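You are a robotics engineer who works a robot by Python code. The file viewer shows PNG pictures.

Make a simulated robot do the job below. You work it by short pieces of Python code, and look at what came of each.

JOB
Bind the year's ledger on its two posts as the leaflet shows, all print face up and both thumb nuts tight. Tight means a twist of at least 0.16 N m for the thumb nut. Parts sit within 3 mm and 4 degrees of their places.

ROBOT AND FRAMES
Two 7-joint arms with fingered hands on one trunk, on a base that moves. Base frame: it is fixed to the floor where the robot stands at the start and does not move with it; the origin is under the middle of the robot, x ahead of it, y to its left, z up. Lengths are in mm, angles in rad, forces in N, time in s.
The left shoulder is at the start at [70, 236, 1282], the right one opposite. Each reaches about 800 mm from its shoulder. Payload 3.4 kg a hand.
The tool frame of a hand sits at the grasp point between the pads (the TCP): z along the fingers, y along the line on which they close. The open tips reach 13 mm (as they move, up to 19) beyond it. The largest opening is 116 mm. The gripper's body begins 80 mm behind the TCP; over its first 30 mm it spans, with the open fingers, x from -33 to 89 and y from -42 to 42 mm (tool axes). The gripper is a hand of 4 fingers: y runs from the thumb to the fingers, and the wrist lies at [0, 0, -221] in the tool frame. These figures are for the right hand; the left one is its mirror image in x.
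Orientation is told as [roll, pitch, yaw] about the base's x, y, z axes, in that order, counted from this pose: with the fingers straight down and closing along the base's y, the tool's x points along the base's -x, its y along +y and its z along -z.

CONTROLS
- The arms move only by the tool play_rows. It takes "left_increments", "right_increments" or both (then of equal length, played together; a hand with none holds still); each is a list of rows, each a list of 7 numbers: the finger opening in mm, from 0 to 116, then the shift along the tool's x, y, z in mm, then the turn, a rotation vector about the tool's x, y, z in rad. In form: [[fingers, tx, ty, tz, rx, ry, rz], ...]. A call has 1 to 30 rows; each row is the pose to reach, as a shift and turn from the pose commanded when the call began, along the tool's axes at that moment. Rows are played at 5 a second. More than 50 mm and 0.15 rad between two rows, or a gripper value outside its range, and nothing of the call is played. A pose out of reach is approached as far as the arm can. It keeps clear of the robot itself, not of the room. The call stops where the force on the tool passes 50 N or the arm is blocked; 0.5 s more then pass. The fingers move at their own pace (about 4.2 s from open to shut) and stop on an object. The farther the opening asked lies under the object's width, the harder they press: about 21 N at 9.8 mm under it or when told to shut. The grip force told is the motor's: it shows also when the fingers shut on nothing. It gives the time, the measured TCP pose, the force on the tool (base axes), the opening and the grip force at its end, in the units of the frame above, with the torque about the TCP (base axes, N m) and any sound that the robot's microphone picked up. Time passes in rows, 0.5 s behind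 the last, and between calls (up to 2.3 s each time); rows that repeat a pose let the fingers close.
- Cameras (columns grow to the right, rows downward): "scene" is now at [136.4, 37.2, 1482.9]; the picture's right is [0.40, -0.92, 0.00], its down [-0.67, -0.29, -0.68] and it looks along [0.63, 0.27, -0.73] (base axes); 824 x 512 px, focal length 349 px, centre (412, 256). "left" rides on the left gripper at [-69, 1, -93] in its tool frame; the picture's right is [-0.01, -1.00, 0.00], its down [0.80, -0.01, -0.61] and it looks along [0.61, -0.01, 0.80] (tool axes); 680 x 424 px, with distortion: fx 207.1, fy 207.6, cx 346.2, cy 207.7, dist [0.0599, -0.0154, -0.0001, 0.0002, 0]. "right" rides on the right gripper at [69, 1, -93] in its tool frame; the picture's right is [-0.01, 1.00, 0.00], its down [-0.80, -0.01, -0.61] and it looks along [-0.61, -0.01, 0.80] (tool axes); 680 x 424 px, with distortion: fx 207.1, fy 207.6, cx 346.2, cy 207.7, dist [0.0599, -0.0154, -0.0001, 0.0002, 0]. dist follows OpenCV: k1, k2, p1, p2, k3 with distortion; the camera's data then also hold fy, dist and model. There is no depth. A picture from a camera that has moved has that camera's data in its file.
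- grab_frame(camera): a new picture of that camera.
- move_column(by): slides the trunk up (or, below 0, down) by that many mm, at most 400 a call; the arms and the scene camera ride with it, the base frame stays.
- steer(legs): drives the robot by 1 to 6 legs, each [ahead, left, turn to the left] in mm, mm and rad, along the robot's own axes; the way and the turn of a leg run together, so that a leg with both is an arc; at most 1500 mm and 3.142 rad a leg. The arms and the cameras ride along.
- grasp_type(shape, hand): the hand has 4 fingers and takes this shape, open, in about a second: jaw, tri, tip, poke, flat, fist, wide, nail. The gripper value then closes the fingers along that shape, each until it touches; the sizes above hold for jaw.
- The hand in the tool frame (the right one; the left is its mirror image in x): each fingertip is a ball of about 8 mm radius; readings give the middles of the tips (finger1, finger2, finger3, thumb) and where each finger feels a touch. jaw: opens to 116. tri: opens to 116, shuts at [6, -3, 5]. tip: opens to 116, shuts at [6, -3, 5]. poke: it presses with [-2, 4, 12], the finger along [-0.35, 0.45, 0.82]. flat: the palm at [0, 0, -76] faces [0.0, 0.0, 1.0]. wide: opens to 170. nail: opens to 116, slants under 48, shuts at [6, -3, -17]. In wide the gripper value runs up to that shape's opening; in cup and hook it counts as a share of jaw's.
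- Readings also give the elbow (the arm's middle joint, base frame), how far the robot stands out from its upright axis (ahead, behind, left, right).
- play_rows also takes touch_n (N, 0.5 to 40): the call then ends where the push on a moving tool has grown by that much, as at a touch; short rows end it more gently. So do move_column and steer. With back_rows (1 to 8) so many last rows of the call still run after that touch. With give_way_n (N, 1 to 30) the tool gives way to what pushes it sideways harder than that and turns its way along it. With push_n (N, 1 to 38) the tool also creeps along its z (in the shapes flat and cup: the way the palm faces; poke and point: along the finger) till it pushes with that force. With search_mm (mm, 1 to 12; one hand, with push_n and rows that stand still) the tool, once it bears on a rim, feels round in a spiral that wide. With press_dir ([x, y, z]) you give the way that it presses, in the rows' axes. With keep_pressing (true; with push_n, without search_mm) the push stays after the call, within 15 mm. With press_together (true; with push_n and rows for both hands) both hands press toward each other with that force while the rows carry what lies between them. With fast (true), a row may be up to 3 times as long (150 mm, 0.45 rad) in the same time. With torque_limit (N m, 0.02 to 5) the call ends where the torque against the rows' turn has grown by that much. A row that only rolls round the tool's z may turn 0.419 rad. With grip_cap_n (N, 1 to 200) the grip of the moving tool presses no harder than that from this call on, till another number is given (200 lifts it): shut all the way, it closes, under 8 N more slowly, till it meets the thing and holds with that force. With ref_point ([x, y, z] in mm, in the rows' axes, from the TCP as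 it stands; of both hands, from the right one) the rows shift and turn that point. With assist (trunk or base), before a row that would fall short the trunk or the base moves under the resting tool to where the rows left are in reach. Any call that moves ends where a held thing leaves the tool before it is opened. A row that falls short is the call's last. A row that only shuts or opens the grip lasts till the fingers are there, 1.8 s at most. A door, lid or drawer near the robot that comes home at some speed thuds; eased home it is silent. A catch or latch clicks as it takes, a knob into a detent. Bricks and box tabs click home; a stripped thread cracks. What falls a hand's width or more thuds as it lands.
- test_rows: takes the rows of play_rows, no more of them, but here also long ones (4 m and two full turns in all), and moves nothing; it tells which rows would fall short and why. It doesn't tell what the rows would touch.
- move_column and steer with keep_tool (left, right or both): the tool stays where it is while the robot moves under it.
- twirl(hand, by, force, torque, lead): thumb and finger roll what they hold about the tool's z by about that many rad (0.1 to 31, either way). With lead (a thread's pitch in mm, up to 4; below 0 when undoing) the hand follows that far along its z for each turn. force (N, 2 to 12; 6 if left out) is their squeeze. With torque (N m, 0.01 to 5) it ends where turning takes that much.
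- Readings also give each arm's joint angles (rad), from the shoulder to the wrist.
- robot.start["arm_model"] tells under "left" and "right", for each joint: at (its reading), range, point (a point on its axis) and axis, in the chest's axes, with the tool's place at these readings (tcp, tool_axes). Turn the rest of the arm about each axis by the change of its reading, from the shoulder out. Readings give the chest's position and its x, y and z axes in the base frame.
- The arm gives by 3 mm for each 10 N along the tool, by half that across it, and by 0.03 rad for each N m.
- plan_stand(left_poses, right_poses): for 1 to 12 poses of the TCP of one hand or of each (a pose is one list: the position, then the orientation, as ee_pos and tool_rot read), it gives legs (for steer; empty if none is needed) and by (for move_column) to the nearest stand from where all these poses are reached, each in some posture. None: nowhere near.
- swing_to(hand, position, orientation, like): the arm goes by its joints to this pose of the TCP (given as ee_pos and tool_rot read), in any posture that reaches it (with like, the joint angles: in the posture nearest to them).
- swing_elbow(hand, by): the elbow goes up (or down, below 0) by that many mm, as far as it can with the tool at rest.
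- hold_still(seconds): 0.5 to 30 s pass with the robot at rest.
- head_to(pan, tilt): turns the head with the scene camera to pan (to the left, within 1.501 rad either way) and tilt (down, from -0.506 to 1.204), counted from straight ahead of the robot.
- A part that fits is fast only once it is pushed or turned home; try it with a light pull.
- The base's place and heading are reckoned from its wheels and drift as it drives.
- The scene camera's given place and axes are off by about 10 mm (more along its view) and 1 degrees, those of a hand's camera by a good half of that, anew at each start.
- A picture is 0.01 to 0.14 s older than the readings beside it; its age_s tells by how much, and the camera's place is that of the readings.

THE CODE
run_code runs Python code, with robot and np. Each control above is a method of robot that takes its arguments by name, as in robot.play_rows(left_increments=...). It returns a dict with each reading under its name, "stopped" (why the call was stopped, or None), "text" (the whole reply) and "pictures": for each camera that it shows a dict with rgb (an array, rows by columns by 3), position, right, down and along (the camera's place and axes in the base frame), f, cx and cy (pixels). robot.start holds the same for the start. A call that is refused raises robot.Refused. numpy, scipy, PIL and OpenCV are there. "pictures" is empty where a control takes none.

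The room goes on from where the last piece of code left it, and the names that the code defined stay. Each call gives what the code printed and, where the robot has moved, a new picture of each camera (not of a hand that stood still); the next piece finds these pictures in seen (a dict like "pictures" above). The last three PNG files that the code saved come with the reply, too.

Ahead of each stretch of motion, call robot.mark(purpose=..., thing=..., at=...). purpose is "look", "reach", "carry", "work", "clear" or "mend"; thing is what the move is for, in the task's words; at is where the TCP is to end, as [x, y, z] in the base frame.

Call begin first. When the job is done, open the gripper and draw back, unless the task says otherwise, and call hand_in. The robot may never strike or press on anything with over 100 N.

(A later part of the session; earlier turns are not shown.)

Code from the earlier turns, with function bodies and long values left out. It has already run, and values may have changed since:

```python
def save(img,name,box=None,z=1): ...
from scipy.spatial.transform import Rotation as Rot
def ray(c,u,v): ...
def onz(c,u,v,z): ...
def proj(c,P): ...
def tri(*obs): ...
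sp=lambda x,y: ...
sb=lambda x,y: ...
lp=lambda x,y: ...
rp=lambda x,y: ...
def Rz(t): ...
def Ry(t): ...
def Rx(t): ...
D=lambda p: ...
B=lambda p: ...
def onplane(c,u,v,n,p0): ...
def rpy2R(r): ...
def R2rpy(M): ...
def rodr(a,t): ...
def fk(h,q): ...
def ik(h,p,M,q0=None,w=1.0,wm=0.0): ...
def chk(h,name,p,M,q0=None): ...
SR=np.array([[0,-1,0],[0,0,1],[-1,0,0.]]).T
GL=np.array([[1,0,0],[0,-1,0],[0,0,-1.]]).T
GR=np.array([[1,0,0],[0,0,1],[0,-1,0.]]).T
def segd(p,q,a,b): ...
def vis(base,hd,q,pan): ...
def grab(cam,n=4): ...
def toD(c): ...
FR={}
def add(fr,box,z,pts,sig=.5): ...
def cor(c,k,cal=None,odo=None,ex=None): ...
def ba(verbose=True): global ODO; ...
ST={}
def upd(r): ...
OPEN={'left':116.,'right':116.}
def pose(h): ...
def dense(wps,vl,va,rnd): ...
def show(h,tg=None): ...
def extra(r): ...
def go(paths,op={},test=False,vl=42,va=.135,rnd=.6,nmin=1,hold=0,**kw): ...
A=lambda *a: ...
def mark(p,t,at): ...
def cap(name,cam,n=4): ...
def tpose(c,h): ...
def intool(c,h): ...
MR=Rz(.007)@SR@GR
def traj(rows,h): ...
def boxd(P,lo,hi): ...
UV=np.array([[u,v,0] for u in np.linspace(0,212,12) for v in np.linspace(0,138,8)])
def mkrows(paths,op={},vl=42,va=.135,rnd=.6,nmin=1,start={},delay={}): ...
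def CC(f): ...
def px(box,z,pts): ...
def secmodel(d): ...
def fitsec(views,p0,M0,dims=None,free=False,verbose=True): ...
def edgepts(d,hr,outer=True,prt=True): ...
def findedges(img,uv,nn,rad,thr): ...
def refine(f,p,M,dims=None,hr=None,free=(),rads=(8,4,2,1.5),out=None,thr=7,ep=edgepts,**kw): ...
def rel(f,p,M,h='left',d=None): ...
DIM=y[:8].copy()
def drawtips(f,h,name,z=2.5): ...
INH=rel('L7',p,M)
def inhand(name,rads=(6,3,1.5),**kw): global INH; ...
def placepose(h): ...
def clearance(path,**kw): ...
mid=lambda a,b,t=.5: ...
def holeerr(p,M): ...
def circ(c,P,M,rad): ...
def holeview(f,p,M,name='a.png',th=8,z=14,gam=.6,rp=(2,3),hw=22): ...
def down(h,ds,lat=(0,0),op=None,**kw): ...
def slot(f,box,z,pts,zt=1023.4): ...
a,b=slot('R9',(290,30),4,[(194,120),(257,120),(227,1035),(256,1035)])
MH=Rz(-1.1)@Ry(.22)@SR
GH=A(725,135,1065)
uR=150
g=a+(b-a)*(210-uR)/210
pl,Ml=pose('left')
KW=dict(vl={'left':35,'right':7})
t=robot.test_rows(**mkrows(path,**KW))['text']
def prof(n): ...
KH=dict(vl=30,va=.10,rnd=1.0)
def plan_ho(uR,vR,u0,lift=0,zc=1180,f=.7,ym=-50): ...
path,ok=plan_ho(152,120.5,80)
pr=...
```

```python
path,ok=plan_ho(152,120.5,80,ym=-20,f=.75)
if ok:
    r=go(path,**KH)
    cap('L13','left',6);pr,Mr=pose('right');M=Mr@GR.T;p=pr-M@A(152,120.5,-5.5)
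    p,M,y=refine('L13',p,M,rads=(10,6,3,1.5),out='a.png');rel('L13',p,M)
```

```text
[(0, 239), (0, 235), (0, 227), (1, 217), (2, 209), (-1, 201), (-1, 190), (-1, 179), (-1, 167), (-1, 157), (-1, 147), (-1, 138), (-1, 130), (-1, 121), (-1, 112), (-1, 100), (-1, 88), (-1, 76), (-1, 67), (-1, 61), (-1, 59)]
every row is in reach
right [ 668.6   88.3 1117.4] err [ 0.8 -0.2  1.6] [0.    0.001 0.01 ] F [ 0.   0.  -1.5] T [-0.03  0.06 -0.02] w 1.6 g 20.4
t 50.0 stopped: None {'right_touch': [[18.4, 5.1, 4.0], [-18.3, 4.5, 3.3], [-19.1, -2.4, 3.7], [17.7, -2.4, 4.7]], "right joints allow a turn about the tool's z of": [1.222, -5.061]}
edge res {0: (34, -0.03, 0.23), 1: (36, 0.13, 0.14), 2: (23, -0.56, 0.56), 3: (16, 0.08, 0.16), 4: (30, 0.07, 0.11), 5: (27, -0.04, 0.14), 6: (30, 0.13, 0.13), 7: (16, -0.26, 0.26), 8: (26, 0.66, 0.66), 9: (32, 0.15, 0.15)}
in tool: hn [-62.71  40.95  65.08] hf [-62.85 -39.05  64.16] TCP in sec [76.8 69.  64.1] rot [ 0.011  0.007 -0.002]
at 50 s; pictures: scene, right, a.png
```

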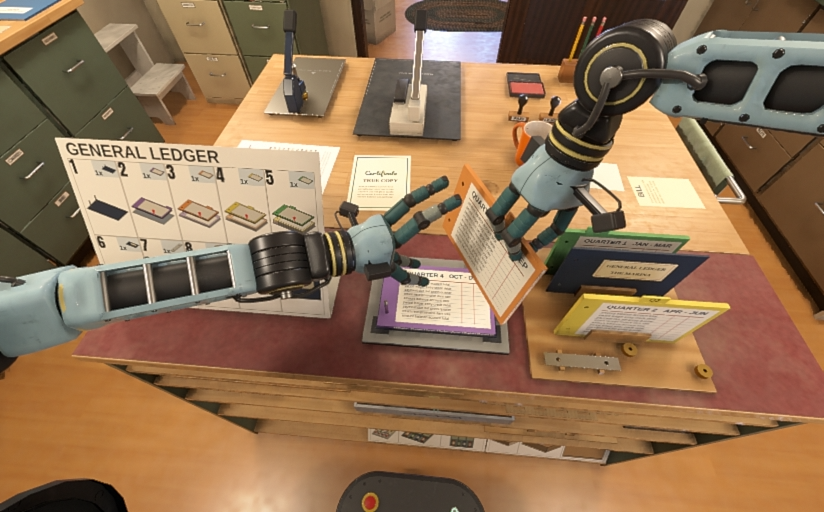

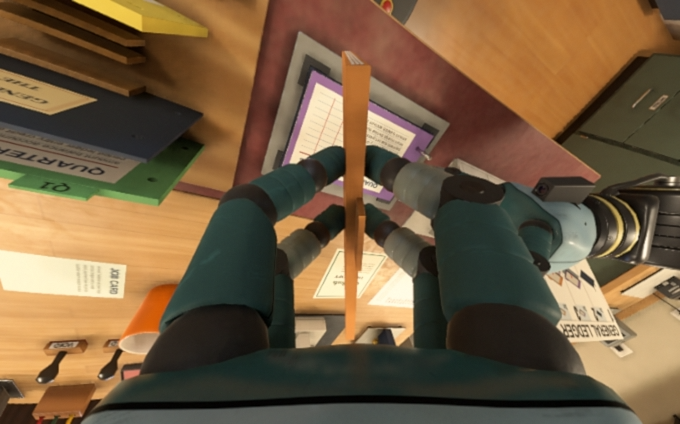

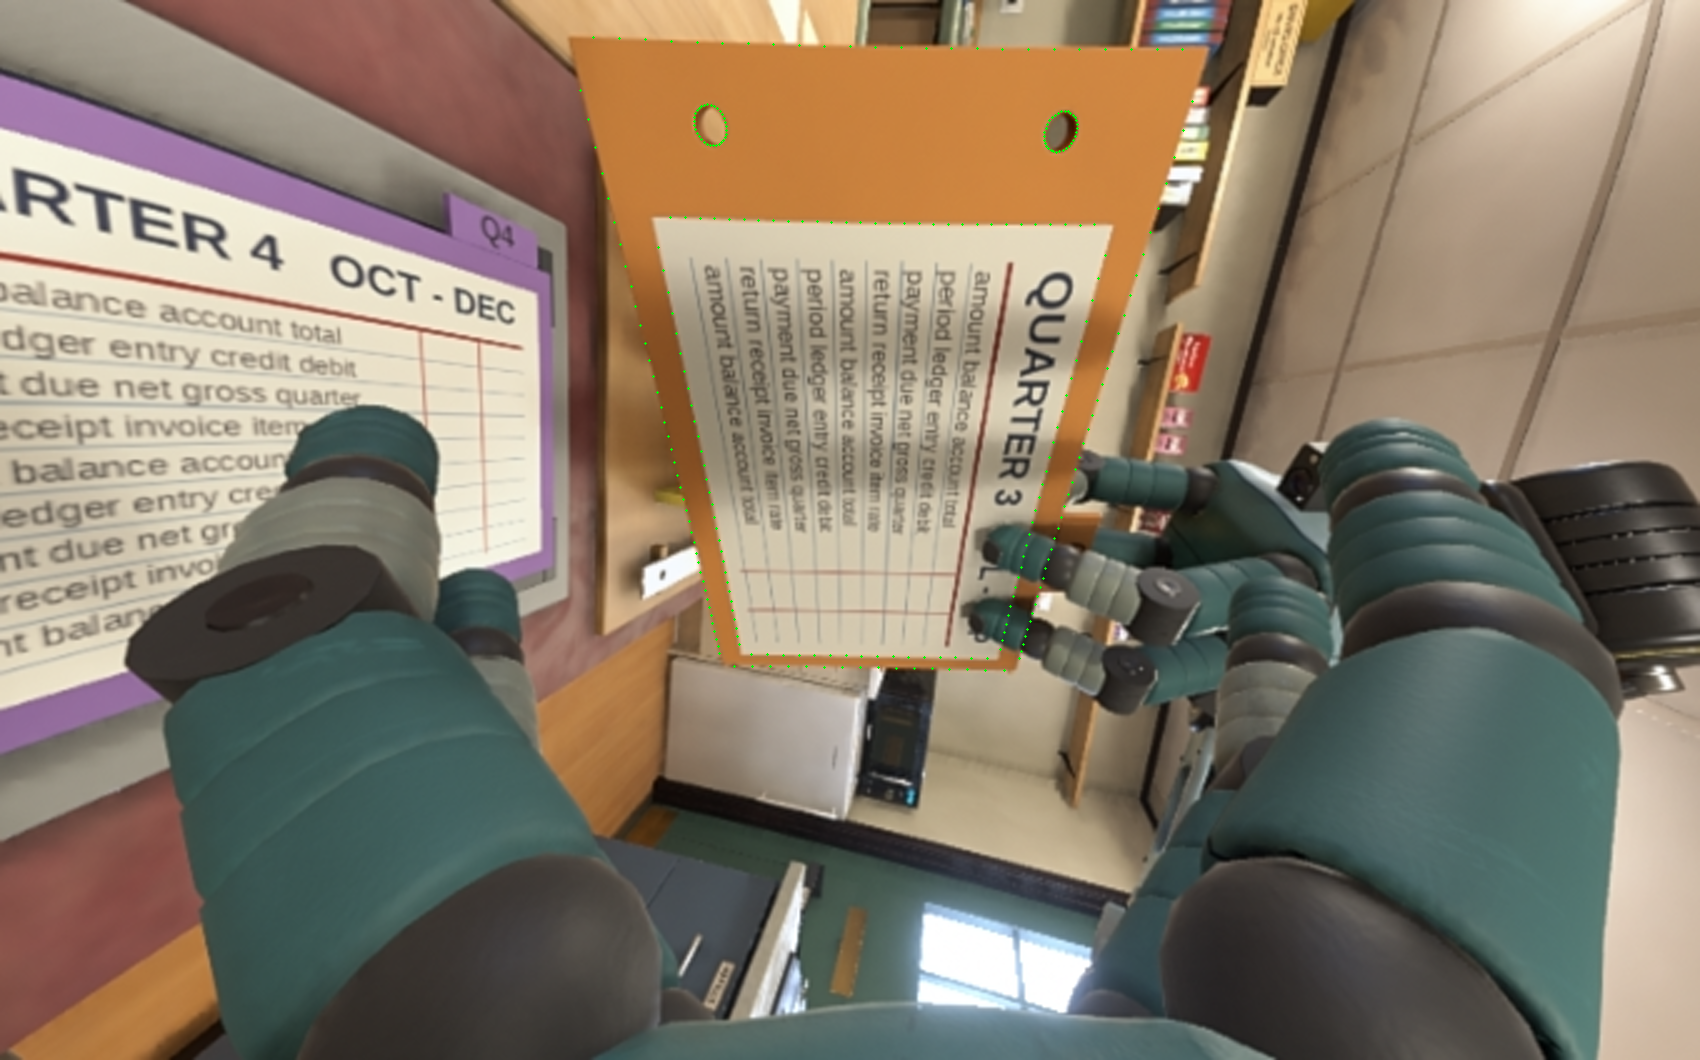

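```python
def takeover(name,p,M,u0,n0,thing,close=118,vc=None,**kw):
    global INH
    vc=DIM[1]/2 if vc is None else vc
    g=p+M@A(u0,vc,n0);path={'left':[(g+M[:,2]*25,M@GL),(g,M@GL)]}
    t=robot.test_rows(**mkrows(path,vl=18))['text']
    if 'every row is in reach' not in t: print(t);return
    mark('reach',thing,g);r=go(path,vl=18)
    cap(name,'left',6);p,M,y=refine(name,p,M,rads=(8,4,1.5),**kw);INH=rel(name,p,M);t=-INH[1].T@INH[0]
    if r['stopped'] or abs(t[1]-vc)>3 or abs(t[2]-n0)>3: return
    d=[0,float(t[1]-vc),float(t[2]-n0)]
    r=upd(robot.play_rows(left_increments=[[close]+d+[0,0,0]]*8));OPEN['left']=float(close);show('left');show('right');extra(r)
    return inhand(name+'c',rads=(8,4,1.5),**kw)
res=takeover('L14',p,M,80,-10,'quarter 3 section')
```

```text
left [ 726.3  122.  1062.1] err [-1.1 -2.7 -1.2] [-0.     0.004 -0.004] F [ 0.4  0.1 -0.5] T [ 0.03 -0.01  0.  ] w 155.8 g 0.0
t 51.9 stopped: None {'right_touch': [[18.7, 4.3, 3.8], [-17.8, 5.2, 4.3], [-19.6, -2.7, 3.9], [19.1, -3.3, 5.3]], "left joints allow a turn about the tool's z of": [3.665, -3.84]}
edge res {0: (33, -0.01, 0.18), 1: (29, 0.13, 0.17), 3: (15, 0.23, 0.24), 4: (30, -0.02, 0.1), 5: (23, -0.16, 0.16), 6: (30, 0.01, 0.1), 7: (16, -0.06, 0.06), 8: (32, 0.19, 0.23), 9: (30, -0.04, 0.34)}
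in tool: hn [-68.49  39.05 -12.11] hf [-68.23 -40.95 -12.58] TCP in sec [ 82.   66.6 -12. ] rot [ 0.006 -0.006  0.003]
left [ 725.8  124.5 1063. ]  F [0.6 2.2 0.4] T [-0.13 -0.07 -0.04] w 135.1 g 20.6
right [ 668.7   88.1 1115.9]  F [-0.3 -3.9 -1.9] T [-0.11  0.1  -0.12] w 1.5 g 21.0
t 53.7 stopped: None {'left_mean force': [-0.7, 1.84, 0.25], 'left_touch': [[-18.5, 68.3, -6.6], [18.7, 66.8, -7.3], [19.2, -67.6, -7.0], [-19.3, -67.2, -7.4]], 'right_mean force': [0.58, -1.75, -1.97], 'right_touch': [[19.2, 5.7, 4.1], [-18.4, 4.1, 3.8], [-18.7, -3.8, 4.2], [18.6, -2.4, 5.0]], "left joints allow a turn about the tool's z of": [3.84, -3.84]}
edge res {0: (34, -0.1, 0.28), 1: (19, -0.51, 0.72), 3: (5, 0.32, 1.1), 4: (30, -0.02, 0.04), 5: (10, -0.05, 0.64), 6: (30, -0.16, 0.21), 7: (10, 0.04, 0.29), 8: (32, 0.27, 0.3), 9: (9, 0.04, 0.77)}
in tool: hn [-68.13  39.71  -6.35] hf [-69.12 -40.25  -8.67] TCP in sec [82.  66.1 -9.2] rot [ 0.029  0.026 -0.012]
at 54 s; pictures: scene, left
```

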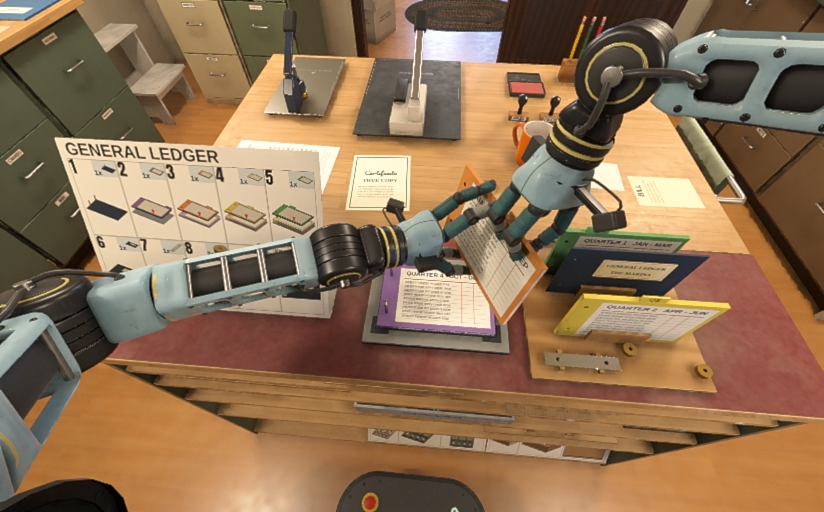

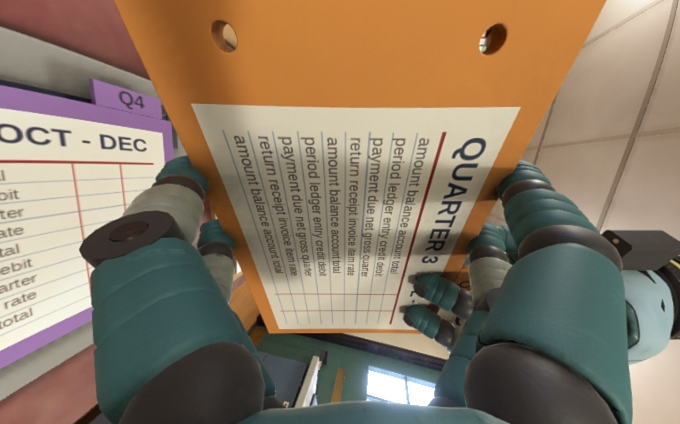

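```python
def nominal(u0,n0): 
    global INH
    INH=(-GL.T@A(u0,DIM[1]/2,n0),GL.T.copy())
def release_and_turn(name,u0,n0,thing,nxt,hf=962,opn=18,Mn=None,**kw):
    Mn=MR if Mn is None else Mn
    mark('clear',thing,pose('right')[0]+[0,0,45])
    r=upd(robot.play_rows(right_increments=[[22,0,0,0,0,0,0]]));OPEN['right']=22.;show('left');extra(r)
    nominal(u0,n0);p,M=inhand(name,**kw);t=-INH[1].T@INH[0]
    if any(k is None for k in r.get('left_touch',[None])) or abs(t[2]-n0)>3: return
    tg=placepose(hf);pl,Ml=pose('left');pr,Mr=pose('right')
    path={'left':[((pl+tg[0])/2+[0,0,22],mid(Ml,tg[1],.6)),tg],'right':[(pr-Mr[:,2]*50,Mr),(nxt+[0,40,70],mid(Mr,Mn,.85)),(nxt,Mn)]}
    KW=dict(vl={'left':25,'right':36},va={'left':.115,'right':.135},delay={'left':4})
    clearance(path,**KW)
    mark('carry',thing,tg[0]);r=go(path,{'right':lambda t:22 if t<.4 else opn},**KW)
    p,M=inhand(name+'b',**kw);holeerr(p,M);return p,M
res=release_and_turn('L15',82,-8,'quarter 3 section',A(649.5,-156,1060))
```

```text
left [ 726.1  124.  1062.5]  F [0.3 0.3 1. ] T [0.05 0.01 0.02] w 136.5 g 21.2
t 55.0 stopped: None {'left_mean force': [-0.4, 0.88, 0.37], 'left_touch': [[-18.3, 67.9, -6.6], [18.7, 66.7, -7.2], [19.1, -68.3, -7.2], [-19.2, -66.3, -7.4]], 'right_mean force': [0.47, -0.98, -0.52], "right joints allow a turn about the tool's z of": [1.222, -5.061]}
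edge res {0: (34, 0.02, 0.28), 1: (29, 0.04, 0.23), 3: (14, 0.2, 0.25), 4: (30, 0.01, 0.09), 5: (22, 0.0, 0.08), 6: (30, 0.01, 0.07), 7: (16, -0.15, 0.15), 8: (32, 0.1, 0.2), 9: (29, -0.01, 0.35)}
in tool: hn [-67.22  40.1   -5.93] hf [-67.76 -39.89  -6.28] TCP in sec [81.  67.  -7.1] rot [ 0.004  0.014 -0.007]
zmin,posts,rack,right [(995, 119, 98, 0), (995, 119, 98, 0), (995, 119, 98, 0), (995, 119, 98, 8), (994, 116, 98, 6), (992, 109, 96, 2), (988, 98, 94, 14), (983, 83, 91, 48), (980, 70, 88, 80), (978, 59, 85, 108), (976, 51, 81, 127), (976, 44, 78, 138), (976, 39, 76, 144), (978, 36, 73, 146), (978, 34, 70, 148), (975, 29, 64, 153), (970, 24, 60, 161), (966, 20, 63, 170), (962, 16, 71, 181), (958, 15, 80, 195), (956, 12, 87, 206), (955, 9, 92, 213), (954, 8, 93, 215)]
every row is in reach
left [697.1 202.5 955.3] err [ 0.3 -0.2  0.4] [-0.     0.001  0.003] F [-1.1 -0.1  0.1] T [ 0.05 -0.01 -0.02] w 137.2 g 20.7
right [ 650.5 -154.2 1058.3] err [ 1.   1.8 -1.7] [ 0.002 -0.005 -0.002] F [-0.1  0.7  0.3] T [-0.01  0.03 -0.01] w 17.5 g 0.0
t 60.1 stopped: None {'left_touch': [[-19.0, 66.2, -5.1], [18.7, 65.7, -4.1], [19.0, -68.8, -6.4], [-19.3, -69.3, -6.8]], "left joints allow a turn about the tool's z of": [4.189, -2.269], "right joints allow a turn about the tool's z of": [2.443, -3.491]}
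edge res {0: (38, 0.01, 0.09), 1: (37, 0.1, 0.11), 3: (16, 0.11, 0.11), 4: (30, 0.01, 0.09), 5: (30, 0.01, 0.09), 6: (30, 0.06, 0.1), 7: (16, -0.19, 0.19), 8: (32, 0.29, 0.29), 9: (32, 0.09, 0.15)}
in tool: hn [-66.06  38.2   -8.94] hf [-66.29 -41.8   -9.9 ] TCP in sec [80.1 65.3 -6.8] rot [ 0.012 -0.039 -0.003]
hole-post near [ 2.28 -1.56 19.94] far [ 1.82 -1.65 20.62] normal [-0.007 -0.053  0.999]
at 60 s; pictures: scene, right, left
```

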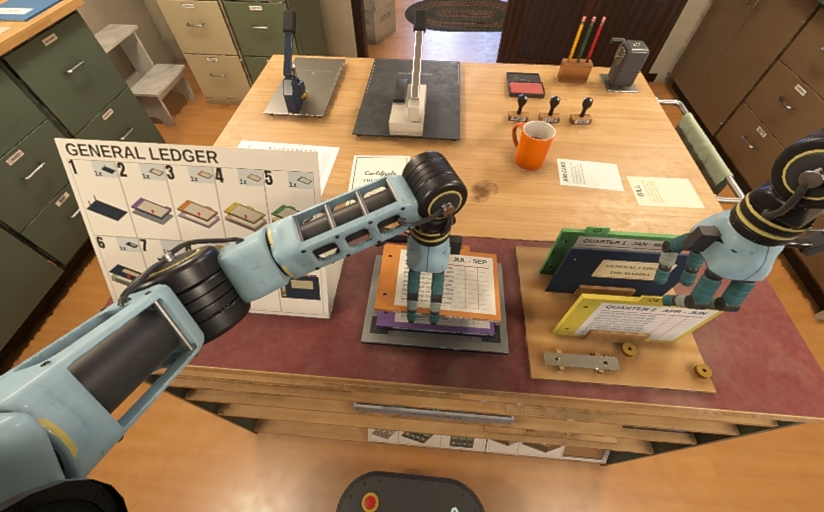

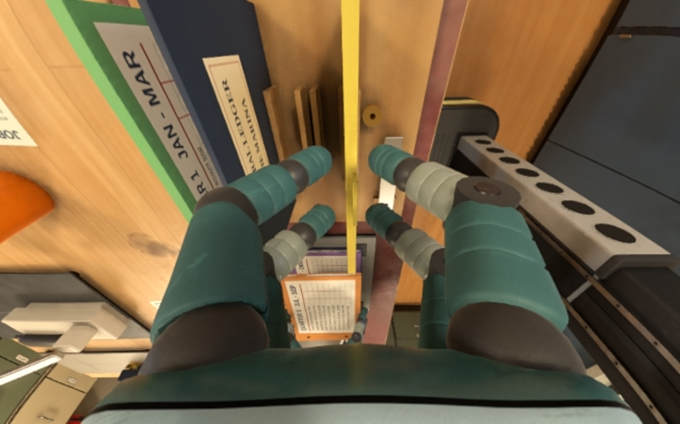

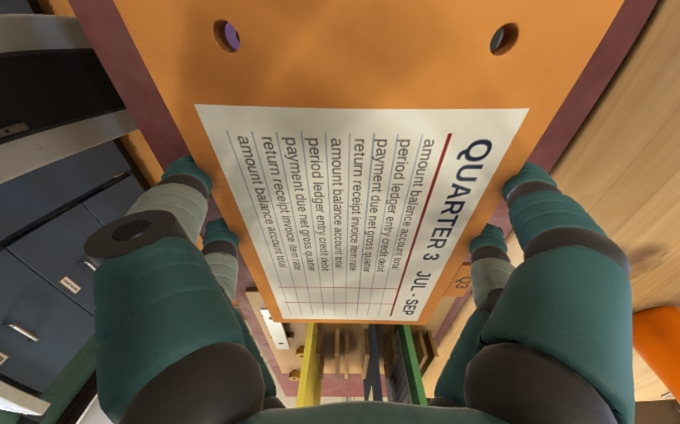

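```python
print(ST['left_joint angles'],D(ST['left_elbow']),ST['left_fingertips'])
mark('carry','quarter 3 section',placepose(914)[0])
r=go({'left':[placepose(956)]},vl=5,va=.03)
p,M=inhand('L16');holeerr(p,M);holeview('L16',p,M)
```

```text
[0.977, 0.187, -1.157, 1.47, -2.194, 1.766, 1.1] [ 536.471  458.642 1141.7  ] [[-19.1, 73.8, -0.4], [19.1, 72.4, 0.3], [19.4, -76.8, -1.4], [-17.9, -75.9, -2.1]]
left [694.8 205.3 949.8] err [-0.3  1.7  0.6] [ 0.003  0.001 -0.002] F [ 0.3  0.7 -0.7] T [0.06 0.01 0.  ] w 137.2 g 21.1
t 61.0 stopped: None {'left_touch': [[-18.8, 66.5, -6.4], [18.7, 65.5, -3.7], [19.5, -69.7, -5.8], [-19.3, -68.5, -6.4]], "left joints allow a turn about the tool's z of": [4.189, -2.269]}
edge res {0: (37, -0.0, 0.1), 1: (36, 0.1, 0.2), 3: (16, 0.1, 0.12), 4: (30, 0.0, 0.1), 5: (30, 0.0, 0.09), 6: (30, 0.0, 0.09), 7: (16, -0.21, 0.21), 8: (32, 0.25, 0.25), 9: (32, 0.05, 0.2)}
in tool: hn [-66.38  38.36  -8.76] hf [-66.76 -41.63  -9.91] TCP in sec [80.4 65.3 -6.9] rot [ 0.014 -0.036 -0.005]
hole-post near [-0.05  2.02 11.24] far [-0.51  2.02 11.46] normal [-0.001 -0.     1.   ]
at 61 s; pictures: scene, left, a.png
```

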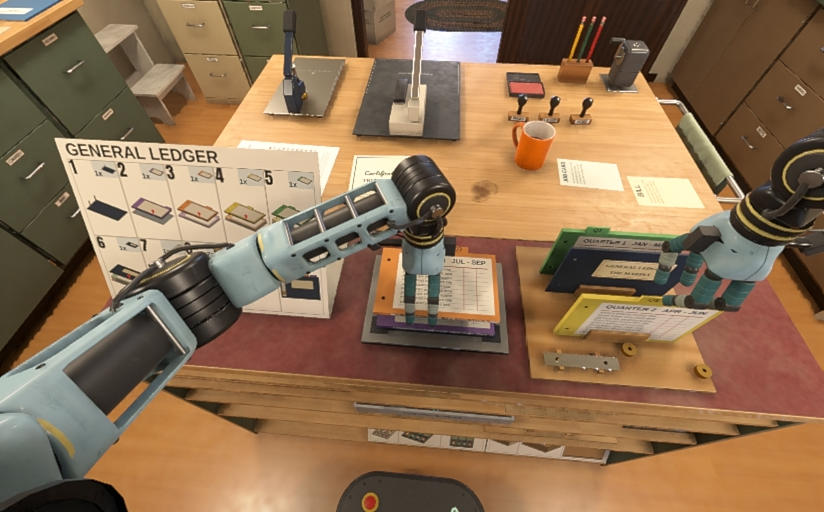

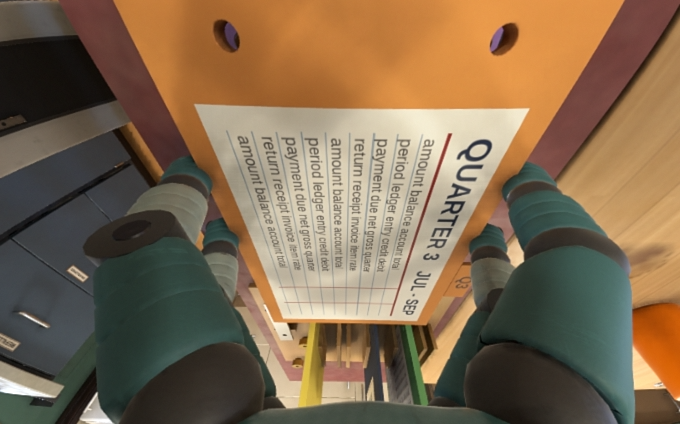

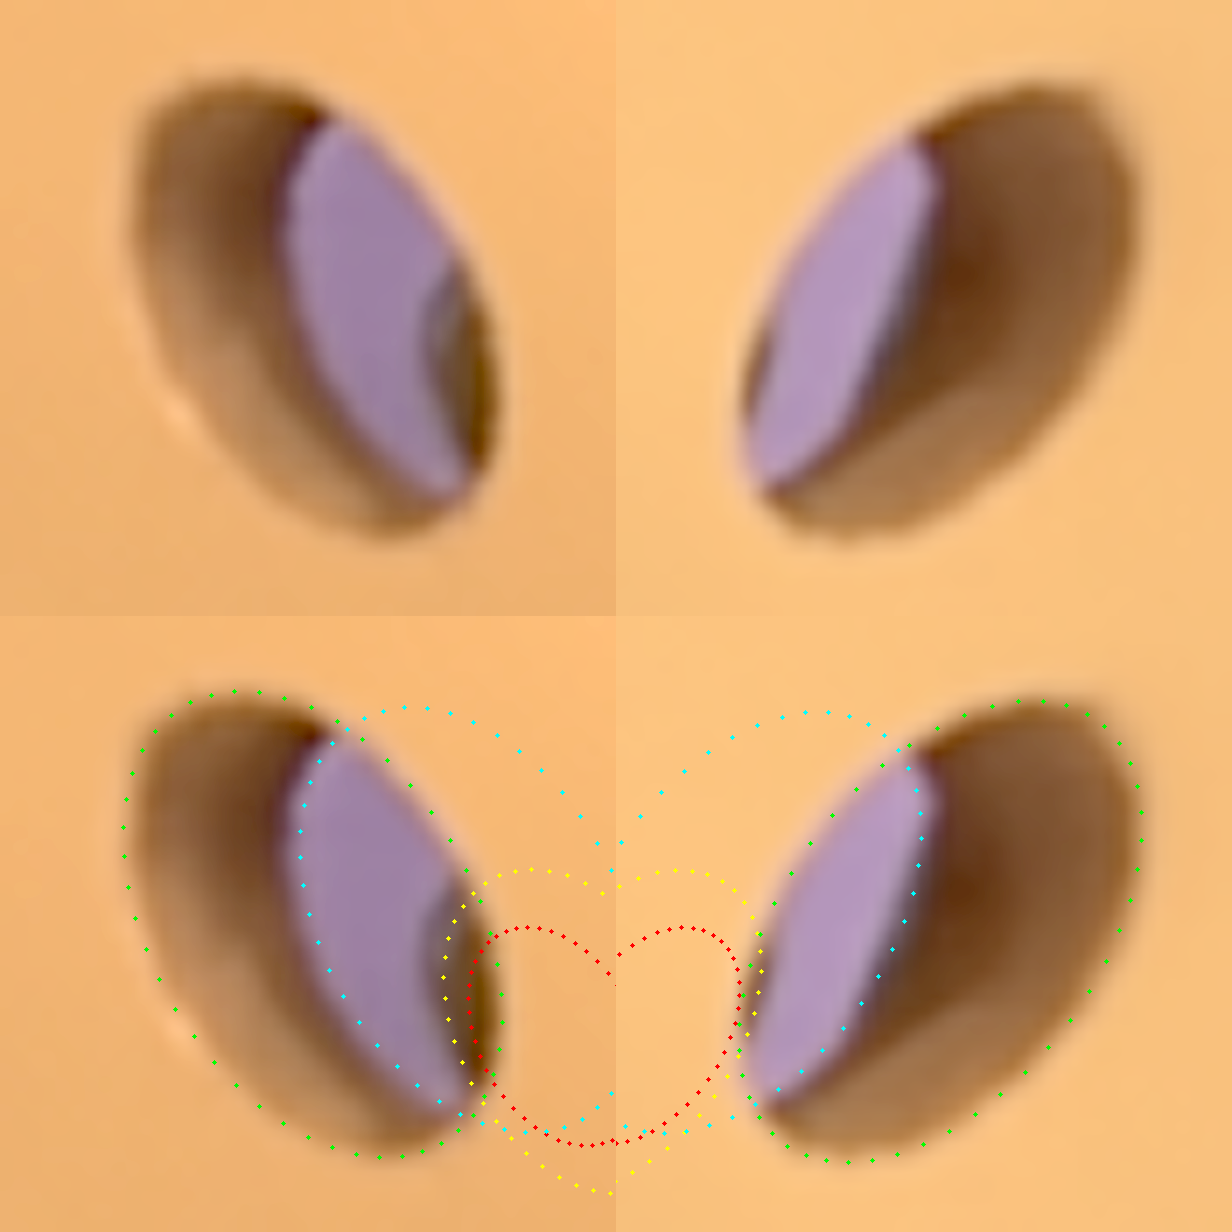

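```python
r=down('left',[.3,.8,1.5,3,4.5,6,8,11,15,20,25,30,34,37,38.5],lat=(0.1,-1.8),touch_n=3.5)
p,M=inhand('L17');holeerr(p,M)
```

```text
left [695.3 202.8 910.2]  F [-1.9 -0.2  0.2] T [-0.13 -0.02  0.08] w 136.5 g 21.5
t 65.1 stopped: None {'left_touch': [[-18.7, 65.2, -4.5], [17.9, 64.9, -1.1], [18.3, -70.3, -2.9], [-19.4, -69.7, -5.0]], "left joints allow a turn about the tool's z of": [4.189, -2.269]}
edge res {0: (35, -0.02, 0.07), 1: (34, 0.03, 0.13), 3: (16, 0.25, 0.51), 4: (30, 0.0, 0.07), 5: (30, -0.02, 0.09), 6: (30, 0.02, 0.09), 7: (16, -0.19, 0.21), 8: (20, -0.11, 0.17), 9: (22, -0.56, 0.56)}
in tool: hn [-68.61  37.24  -8.06] hf [-68.83 -42.75  -9.08] TCP in sec [82.7 64.3 -4.2] rot [ 0.013 -0.062 -0.003]
hole-post near [  1.63   1.76 -29.66] far [  1.17   1.59 -29.5 ] normal [-0.001 -0.019  1.   ]
at 65 s; pictures: scene, left
```

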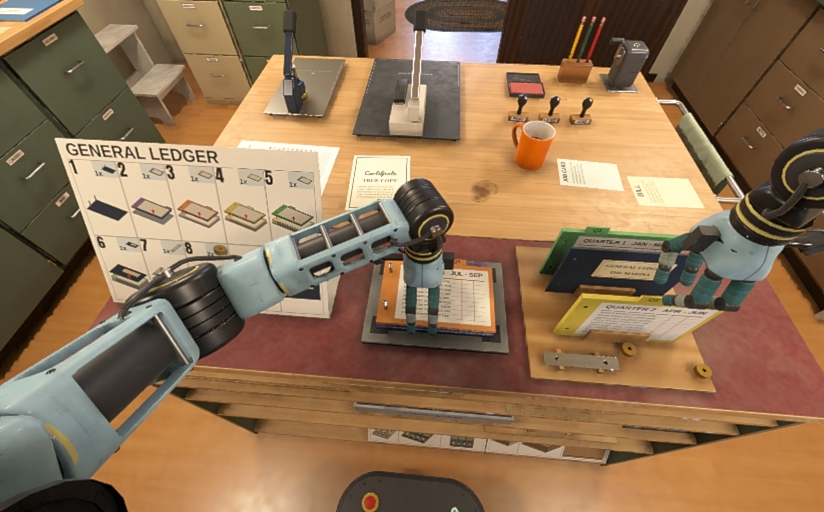

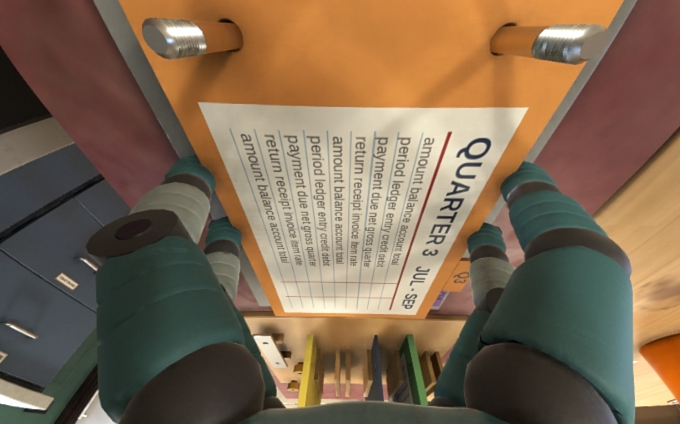

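```python
print(ST['left_fingertips'])
mark('clear','quarter 3 section',pose('left')[0]+[0,0,80])
r=down('left',[1.5,2,2],op=156)
p,M=inhand('L18',rads=(10,6,3,1.5));holeerr(p,M)
import io,contextlib
keep=INH
for f in('L7','L8','L9','L10','L11','L14c','L15','L15b','L16','L17'):
    c=CC(f);C=np.stack([c['right'],c['down'],c['along']],1)
    if f=='L7':
        ms=[]
        for g_ in('L2','L3','L4','L5','L6','L7','L8','L9','L10','L11','L12','L14','L15','L16','L17','L18'):
            ci=intool(CC(g_),'left');ms.append((ci['position'],np.stack([ci['right'],ci['down'],ci['along']],1)))
        CP=np.mean([m[0] for m in ms],0);CM=Rot.from_matrix([m[1] for m in ms]).mean().as_matrix();print(CP,np.std([m[0] for m in ms],0))
    tM=C@CM.T;tp=c['position']-tM@CP;nominal(81,-7)
    with contextlib.redirect_stdout(io.StringIO()): p_,M_,_=refine(f,tp+tM@INH[0],tM@INH[1],rads=(10,6,6,3,1.5))
    pp,MM=tM.T@(p_-tp),tM.T@M_;print(f,(-MM.T@pp).round(2),Rot.from_matrix(MM@GL).as_rotvec(),np.array(c['st']['left_fingertips'])[:,1])
INH=keep
cap('R10','right');save(CC('R10')['rgb'],'a.png',(300,0,420,290),4)
cap('S5','scene');save(CC('S5')['rgb'],'b.png',(520,210,750,400),5)
```

```text
[[-19.1, 71.5, 2.1], [18.8, 71.3, 0.6], [19.4, -75.1, -1.3], [-17.9, -75.9, -2.1]]
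left [694.7 203.4 909.1]  F [0.6 1.2 0.3] T [-0.02 -0.    0.  ] w 155.5 g 0.1
t 66.3 stopped: None {"left joints allow a turn about the tool's z of": [4.189, -2.269]}
edge res {0: (39, -0.01, 0.07), 1: (37, -0.02, 0.12), 3: (16, 0.31, 0.48), 4: (30, -0.0, 0.04), 5: (30, -0.03, 0.07), 6: (30, 0.03, 0.15), 7: (16, -0.11, 0.11), 8: (22, -0.08, 0.16), 9: (22, -0.62, 0.62)}
in tool: hn [-66.49  37.57  -4.52] hf [-67.02 -42.43  -5.24] TCP in sec [80.5 64.5 -2.3] rot [ 0.009 -0.039 -0.007]
hole-post near [  0.7    0.09 -33.92] far [  0.24   0.15 -33.98] normal [ 0.002 -0.001  1.   ]
[-66.321   3.688 -88.174] [0.751 0.769 0.717]
L7 [81.01 66.32 -7.91] [ 0.001  0.014 -0.003] [ 73.6  73.9 -75.4 -75.4]
L8 [81.15 66.62 -7.77] [-0.001 -0.    -0.003] [ 75.1  75.4 -75.4 -75.4]
L9 [81.15 66.68 -7.69] [-0.001 -0.003 -0.004] [ 75.1  75.4 -75.4 -75.4]
L10 [81.18 66.69 -7.67] [-0.    -0.003 -0.004] [ 75.1  75.4 -75.4 -75.4]
L11 [81.19 66.62 -7.68] [-0.004 -0.002 -0.004] [ 75.1  75.4 -75.4 -74.2]
L14c [80.7  66.82 -7.34] [ 0.003  0.015 -0.005] [ 75.4  75.2 -75.9 -75.3]
L15 [80.74 66.86 -7.21] [ 0.005  0.013 -0.004] [ 75.4  75.2 -75.9 -74.2]
L15b [81.11 65.18 -6.33] [ 0.012 -0.038 -0.004] [ 73.8  72.4 -76.8 -75.9]
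L16 [81.12 65.21 -6.33] [ 0.013 -0.038 -0.004] [ 73.8  72.4 -76.8 -75.9]
L17 [81.25 64.72 -3.77] [ 0.012 -0.059 -0.002] [ 71.5  71.3 -75.1 -75.9]
at 66 s; pictures: scene, left, a.png, b.png
```

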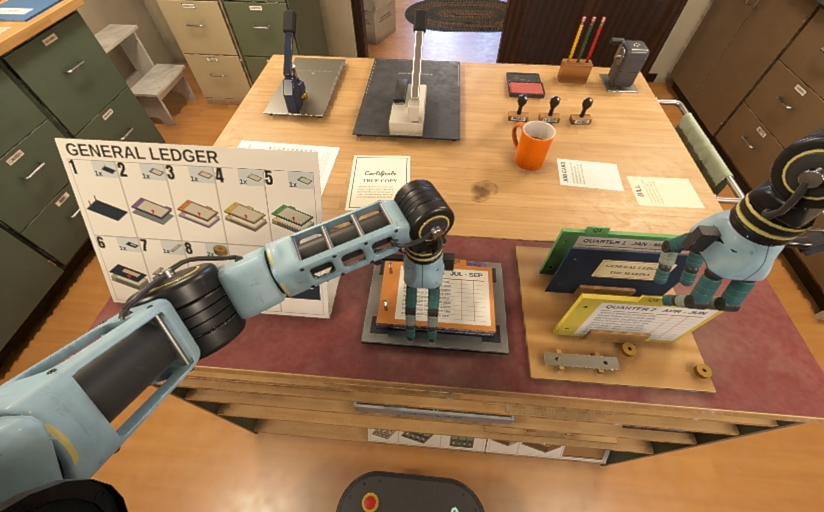

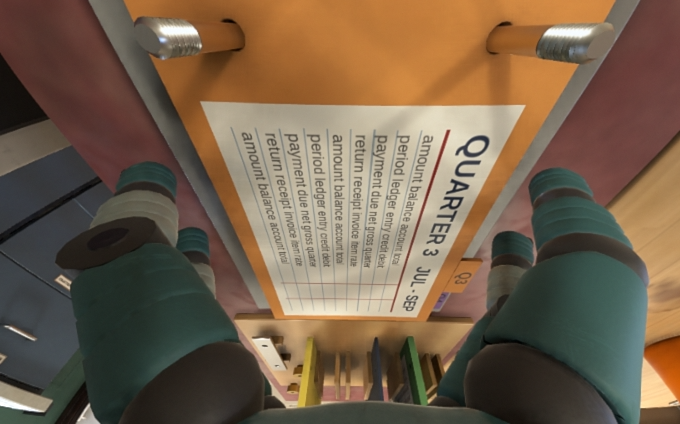

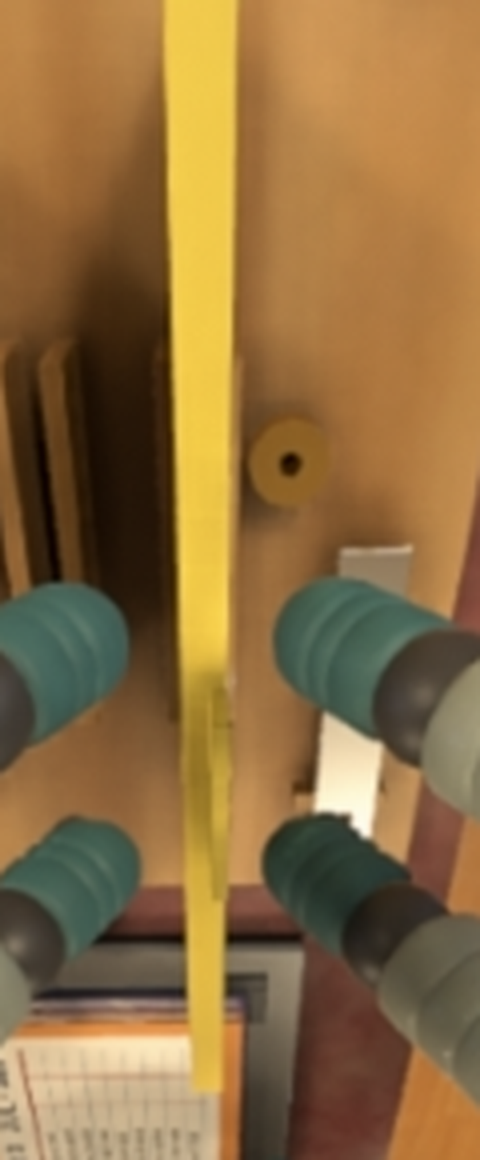

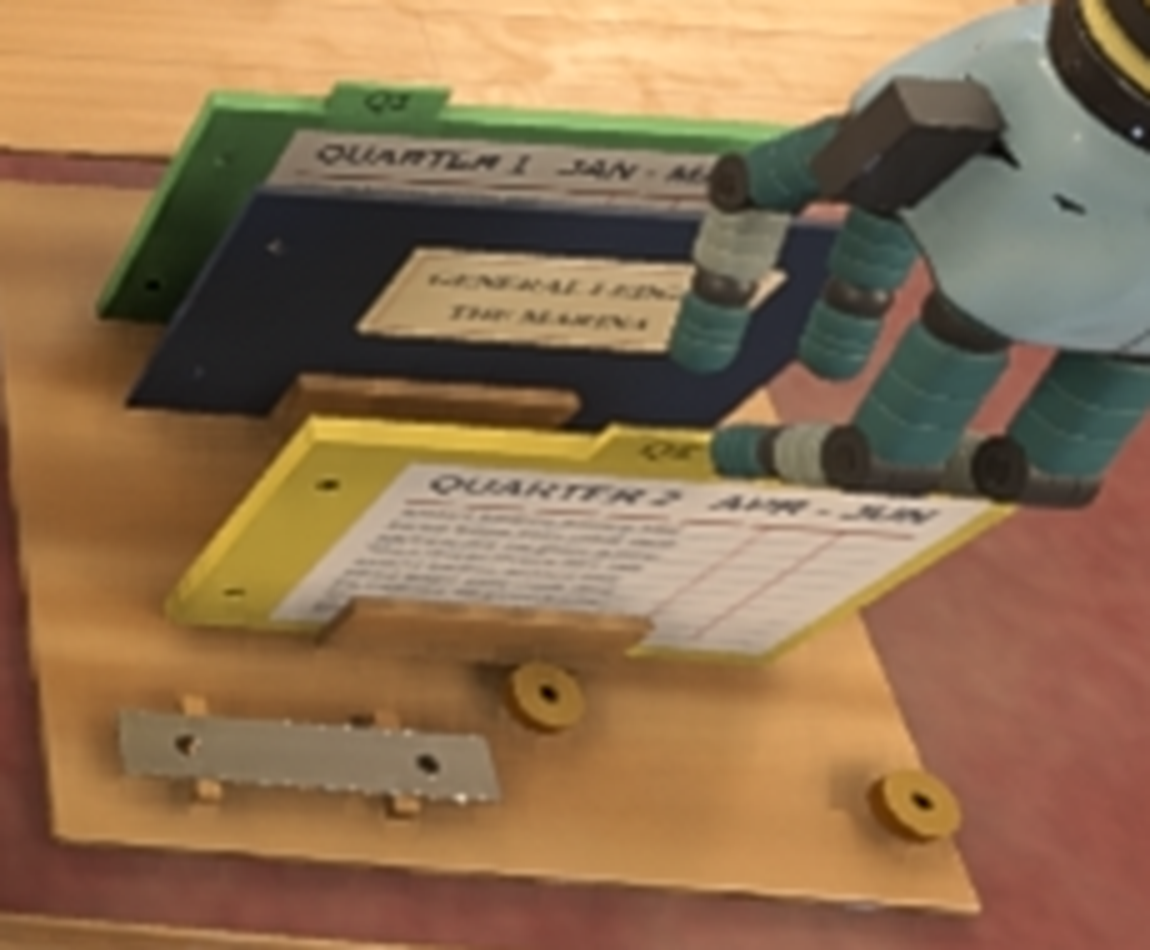

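```python
def fingerpts(o):
    P=[]
    for sx in(-19,19):
        for sy in(-1,1):
            k=np.array([[sx,sy*(o/2+8),4,8],[sx,sy*(o/2+17),-12,9],[sx,sy*(o/4+48),-38,12],[sx,sy*30,-80,13]])
            for a,b in zip(k[:-1],k[1:]): P+=[a+(b-a)*t for t in(0,.33,.66)]
    return np.array(P)
def gap(path,tab,o=22,**kw):
    rows=mkrows(path,**kw);out=[];Fp=fingerpts(o)
    for (b,Mb),(a,Ma) in zip(traj(rows,'left'),traj(rows,'right')):
        Q=((a+Fp[:,:3]@Ma.T-b)@Mb-INH[0])@INH[1]
        f=lambda lo,hi:(np.linalg.norm(np.maximum(0,np.maximum(A(*lo)-Q,Q-A(*hi))),axis=1)-Fp[:,3]).min()
        out.append(round(min(f((0,0,-8),(DIM[0],DIM[1],0)),f((tab,135,-3),(tab+40,148,0)))))
    return out
now=dict(ST);keep=INH;ST.update(FR['L15'][1]['st']);nominal(81,-7.2)
tg=placepose(962);pl,Ml=pose('left');pr,Mr=pose('right');nxt=A(649.5,-156,1060)
path={'left':[((pl+tg[0])/2+[0,0,22],mid(Ml,tg[1],.6)),tg],'right':[(pr-Mr[:,2]*50,Mr),(nxt+[0,40,70],mid(Mr,MR,.85)),(nxt,MR)]}
print(gap(path,123,vl={'left':25,'right':36},va={'left':.115,'right':.135},delay={'left':4}))
ST.update(now);INH=keep
c=CC('R10');print([onz(c,*px((300,0),4,{'a':q})['a'],1023.4).round(1) for q in((165,20),(237,20),(194,1092),(222,1092))])
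c=CC('S1');print([onplane(c,*px((510,195),5,{'a':q})['a'],A(1,0,0),A(645.3,0,0)).round(1) for q in((371,514),(649,536),(671,512),(806,520),(780,545),(1106,566))])
print([onplane(c,*px((510,195),5,{'a':q})['a'],A(1,0,0),A(774.5,0,0)).round(1) for q in((272,184),(381,190),(393,165),(512,172),(494,197),(902,222))])
```

```text
[5, 6, 8, 11, 21, 39, 50, 67, 91, 117, 139, 147, 151, 154, 156, 162, 172, 184, 197, 208, 216, 221, 222]
[array([ 654.3, -231.8, 1023.4]), array([ 646.4, -231.7, 1023.4]), array([ 652.6,  -34. , 1023.4]), array([ 645.3,  -33.9, 1023.4])]
[array([ 645.3,  -33.8, 1022. ]), array([ 645.3, -115.1, 1021.5]), array([ 645.3, -113.9, 1035.8]), array([ 645.3, -151.3, 1036.9]), array([ 645.3, -152.6, 1022. ]), array([ 645.3, -244. , 1024. ])]
[array([ 774.5,  -26.5, 1021.2]), array([ 774.5,  -63. , 1021.9]), array([ 774.5,  -61.7, 1034.9]), array([ 774.5, -100.6, 1035.3]), array([ 774.5, -100.6, 1022.2]), array([ 774.5, -234.3, 1023.4])]
at 66 s; pictures: none, as the robot has not moved
```

```python
def pick(g,thing):
    pl,Ml=pose('left')
    path={'left':[(pl+[0,0,50],Ml),(GH+MH[:,2]*62,MH@GL)],'right':[(g+[0,0,30],MR),(g,MR)]}
    KW=dict(vl={'left':35,'right':7})
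    t=robot.test_rows(**mkrows(path,**KW))['text']
    if 'every row is in reach' not in t: print(t);return False
    mark('reach',thing,g);r=go(path,**KW);print(r['left_joint angles'],D(r['left_elbow']))
    if r['stopped'] or np.linalg.norm(r['right_ft_force'])>3: return False
    r=upd(robot.play_rows(right_increments=[[0,0,0,0,0,0,0]]*2));OPEN['right']=0.;show('right');extra(r)
    return all(k is not None for k in r.get('right_touch',[None]))
MH=Rz(-1.1)@Ry(.36)@SR;GH=A(725,145,1055)
ok=pick(A(649.8,-154,1008.5),'quarter 2 section')
if ok:
    pr,Mr=pose('right');uR=-33.9-pr[1];vR=135-(1023.4-pr[2]);print(uR,vR)
    path,ok=plan_ho(uR,vR,49,lift=60,ym=-15,f=.75)
```

```text
left [ 698.7  197.1 1075. ] err [ 0.   0.4 -1.8] [0.002 0.003 0.004] F [ 0.8 -0.1 -0.6] T [0.01 0.02 0.05] w 155.3 g 0.1
right [ 649.1 -154.9 1009.5] err [-0.7 -0.9  1. ] [ 0.002 -0.003 -0.002] F [-0.4  0.4 -0.8] T [-0.   -0.01 -0.01] w 17.5 g 0.0
t 70.7 stopped: None {"left joints allow a turn about the tool's z of": [4.014, -3.84], "right joints allow a turn about the tool's z of": [2.269, -3.491]}
[0.773, 0.939, -1.147, 2.142, -2.08, 0.387, 0.003] [ 439.83   640.773 1157.7  ]
right [ 649.5 -154.  1008.4]  F [-0.1  0.5  0.3] T [0. 0. 0.] w 3.4 g 20.8
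t 72.0 stopped: None {'left_mean force': [-0.04, -0.09, -0.04], 'right_mean force': [0.04, -0.22, 0.23], 'right_touch': [[18.9, 4.2, 4.2], [-18.9, 4.8, 4.1], [-18.8, -3.7, 4.5], [18.2, -4.1, 4.1]], "right joints allow a turn about the tool's z of": [2.269, -3.491]}
120.05607109647352 120.0
[(1, 207), (1, 203), (1, 196), (1, 185), (1, 173), (1, 163), (1, 156), (-1, 147), (-1, 135), (-1, 122), (-1, 112), (-1, 104), (-1, 98), (-1, 94), (-1, 92), (-1, 89), (-1, 85), (-1, 79), (-1, 72), (-1, 65), (-1, 61), (-1, 58), (-1, 57)]
every row is in reach
at 72 s; pictures: scene, right, left
```

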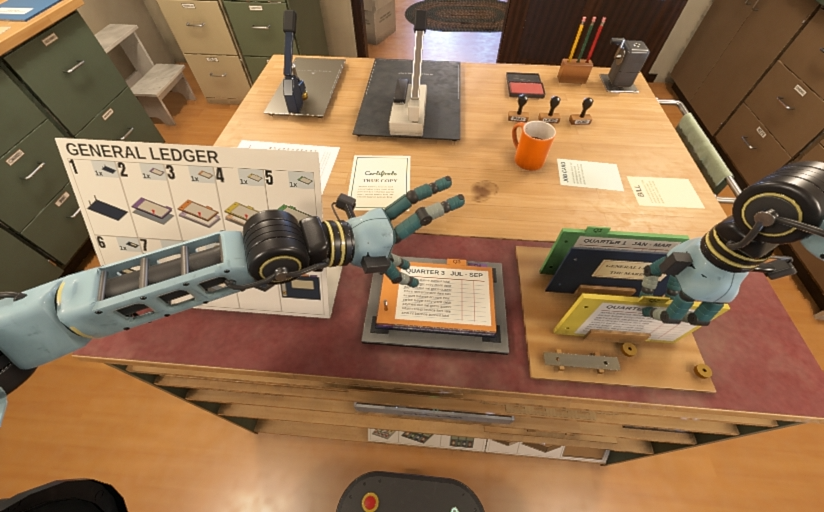

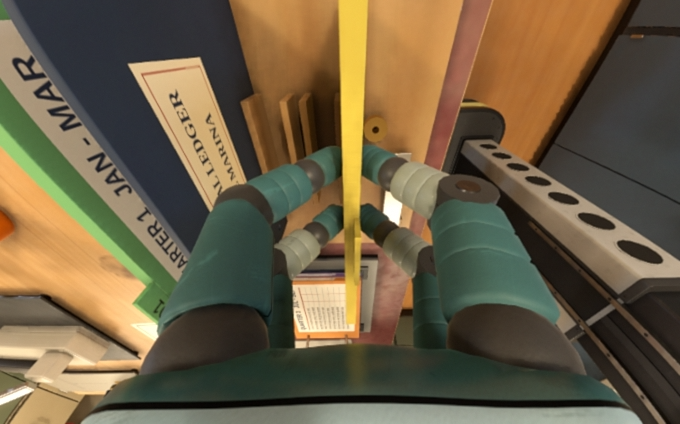

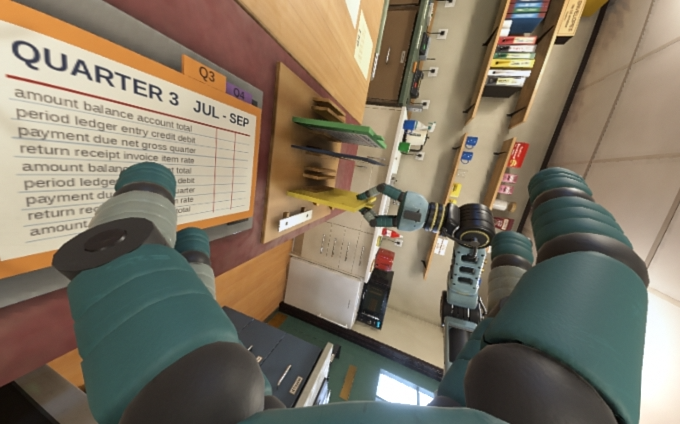

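```python
mark('carry','quarter 2 section',path['right'][-1][0])
r=go(path,**KH)
cap('L19','left',6);pr,Mr=pose('right');M=Mr@GR.T;p=pr-M@A(uR,vR,-4.5)
p,M,y=refine('L19',p,M,rads=(10,6,6,3,1.5),out='a.png');rel('L19',p,M)
```

```text
right [ 671.6   90.7 1103.9] err [-0.2 -2.3  1.2] [-0.004 -0.001 -0.001] F [-0.2  0.1 -1.2] T [-0.04  0.02 -0.01] w 3.1 g 20.8
t 77.9 stopped: None {'right_touch': [[19.3, 3.3, 4.3], [-19.4, 3.8, 3.5], [-18.4, -3.8, 4.5], [18.2, -3.6, 4.0]], "right joints allow a turn about the tool's z of": [1.396, -5.061]}
edge res {0: (39, -0.0, 0.11), 1: (38, 0.11, 0.23), 2: (2, -2.06, 2.06), 3: (16, 0.06, 0.12), 4: (30, 0.03, 0.1), 5: (29, -0.0, 0.09), 6: (30, 0.01, 0.07), 7: (16, -0.25, 0.25), 8: (32, 0.13, 0.13), 9: (32, 0.18, 0.18)}
in tool: hn [-32.97  38.22  66.58] hf [-33.14 -41.72  63.33] TCP in sec [46.9 68.2 64.9] rot [ 0.041  0.004 -0.002]
at 78 s; pictures: scene, right, a.png
```

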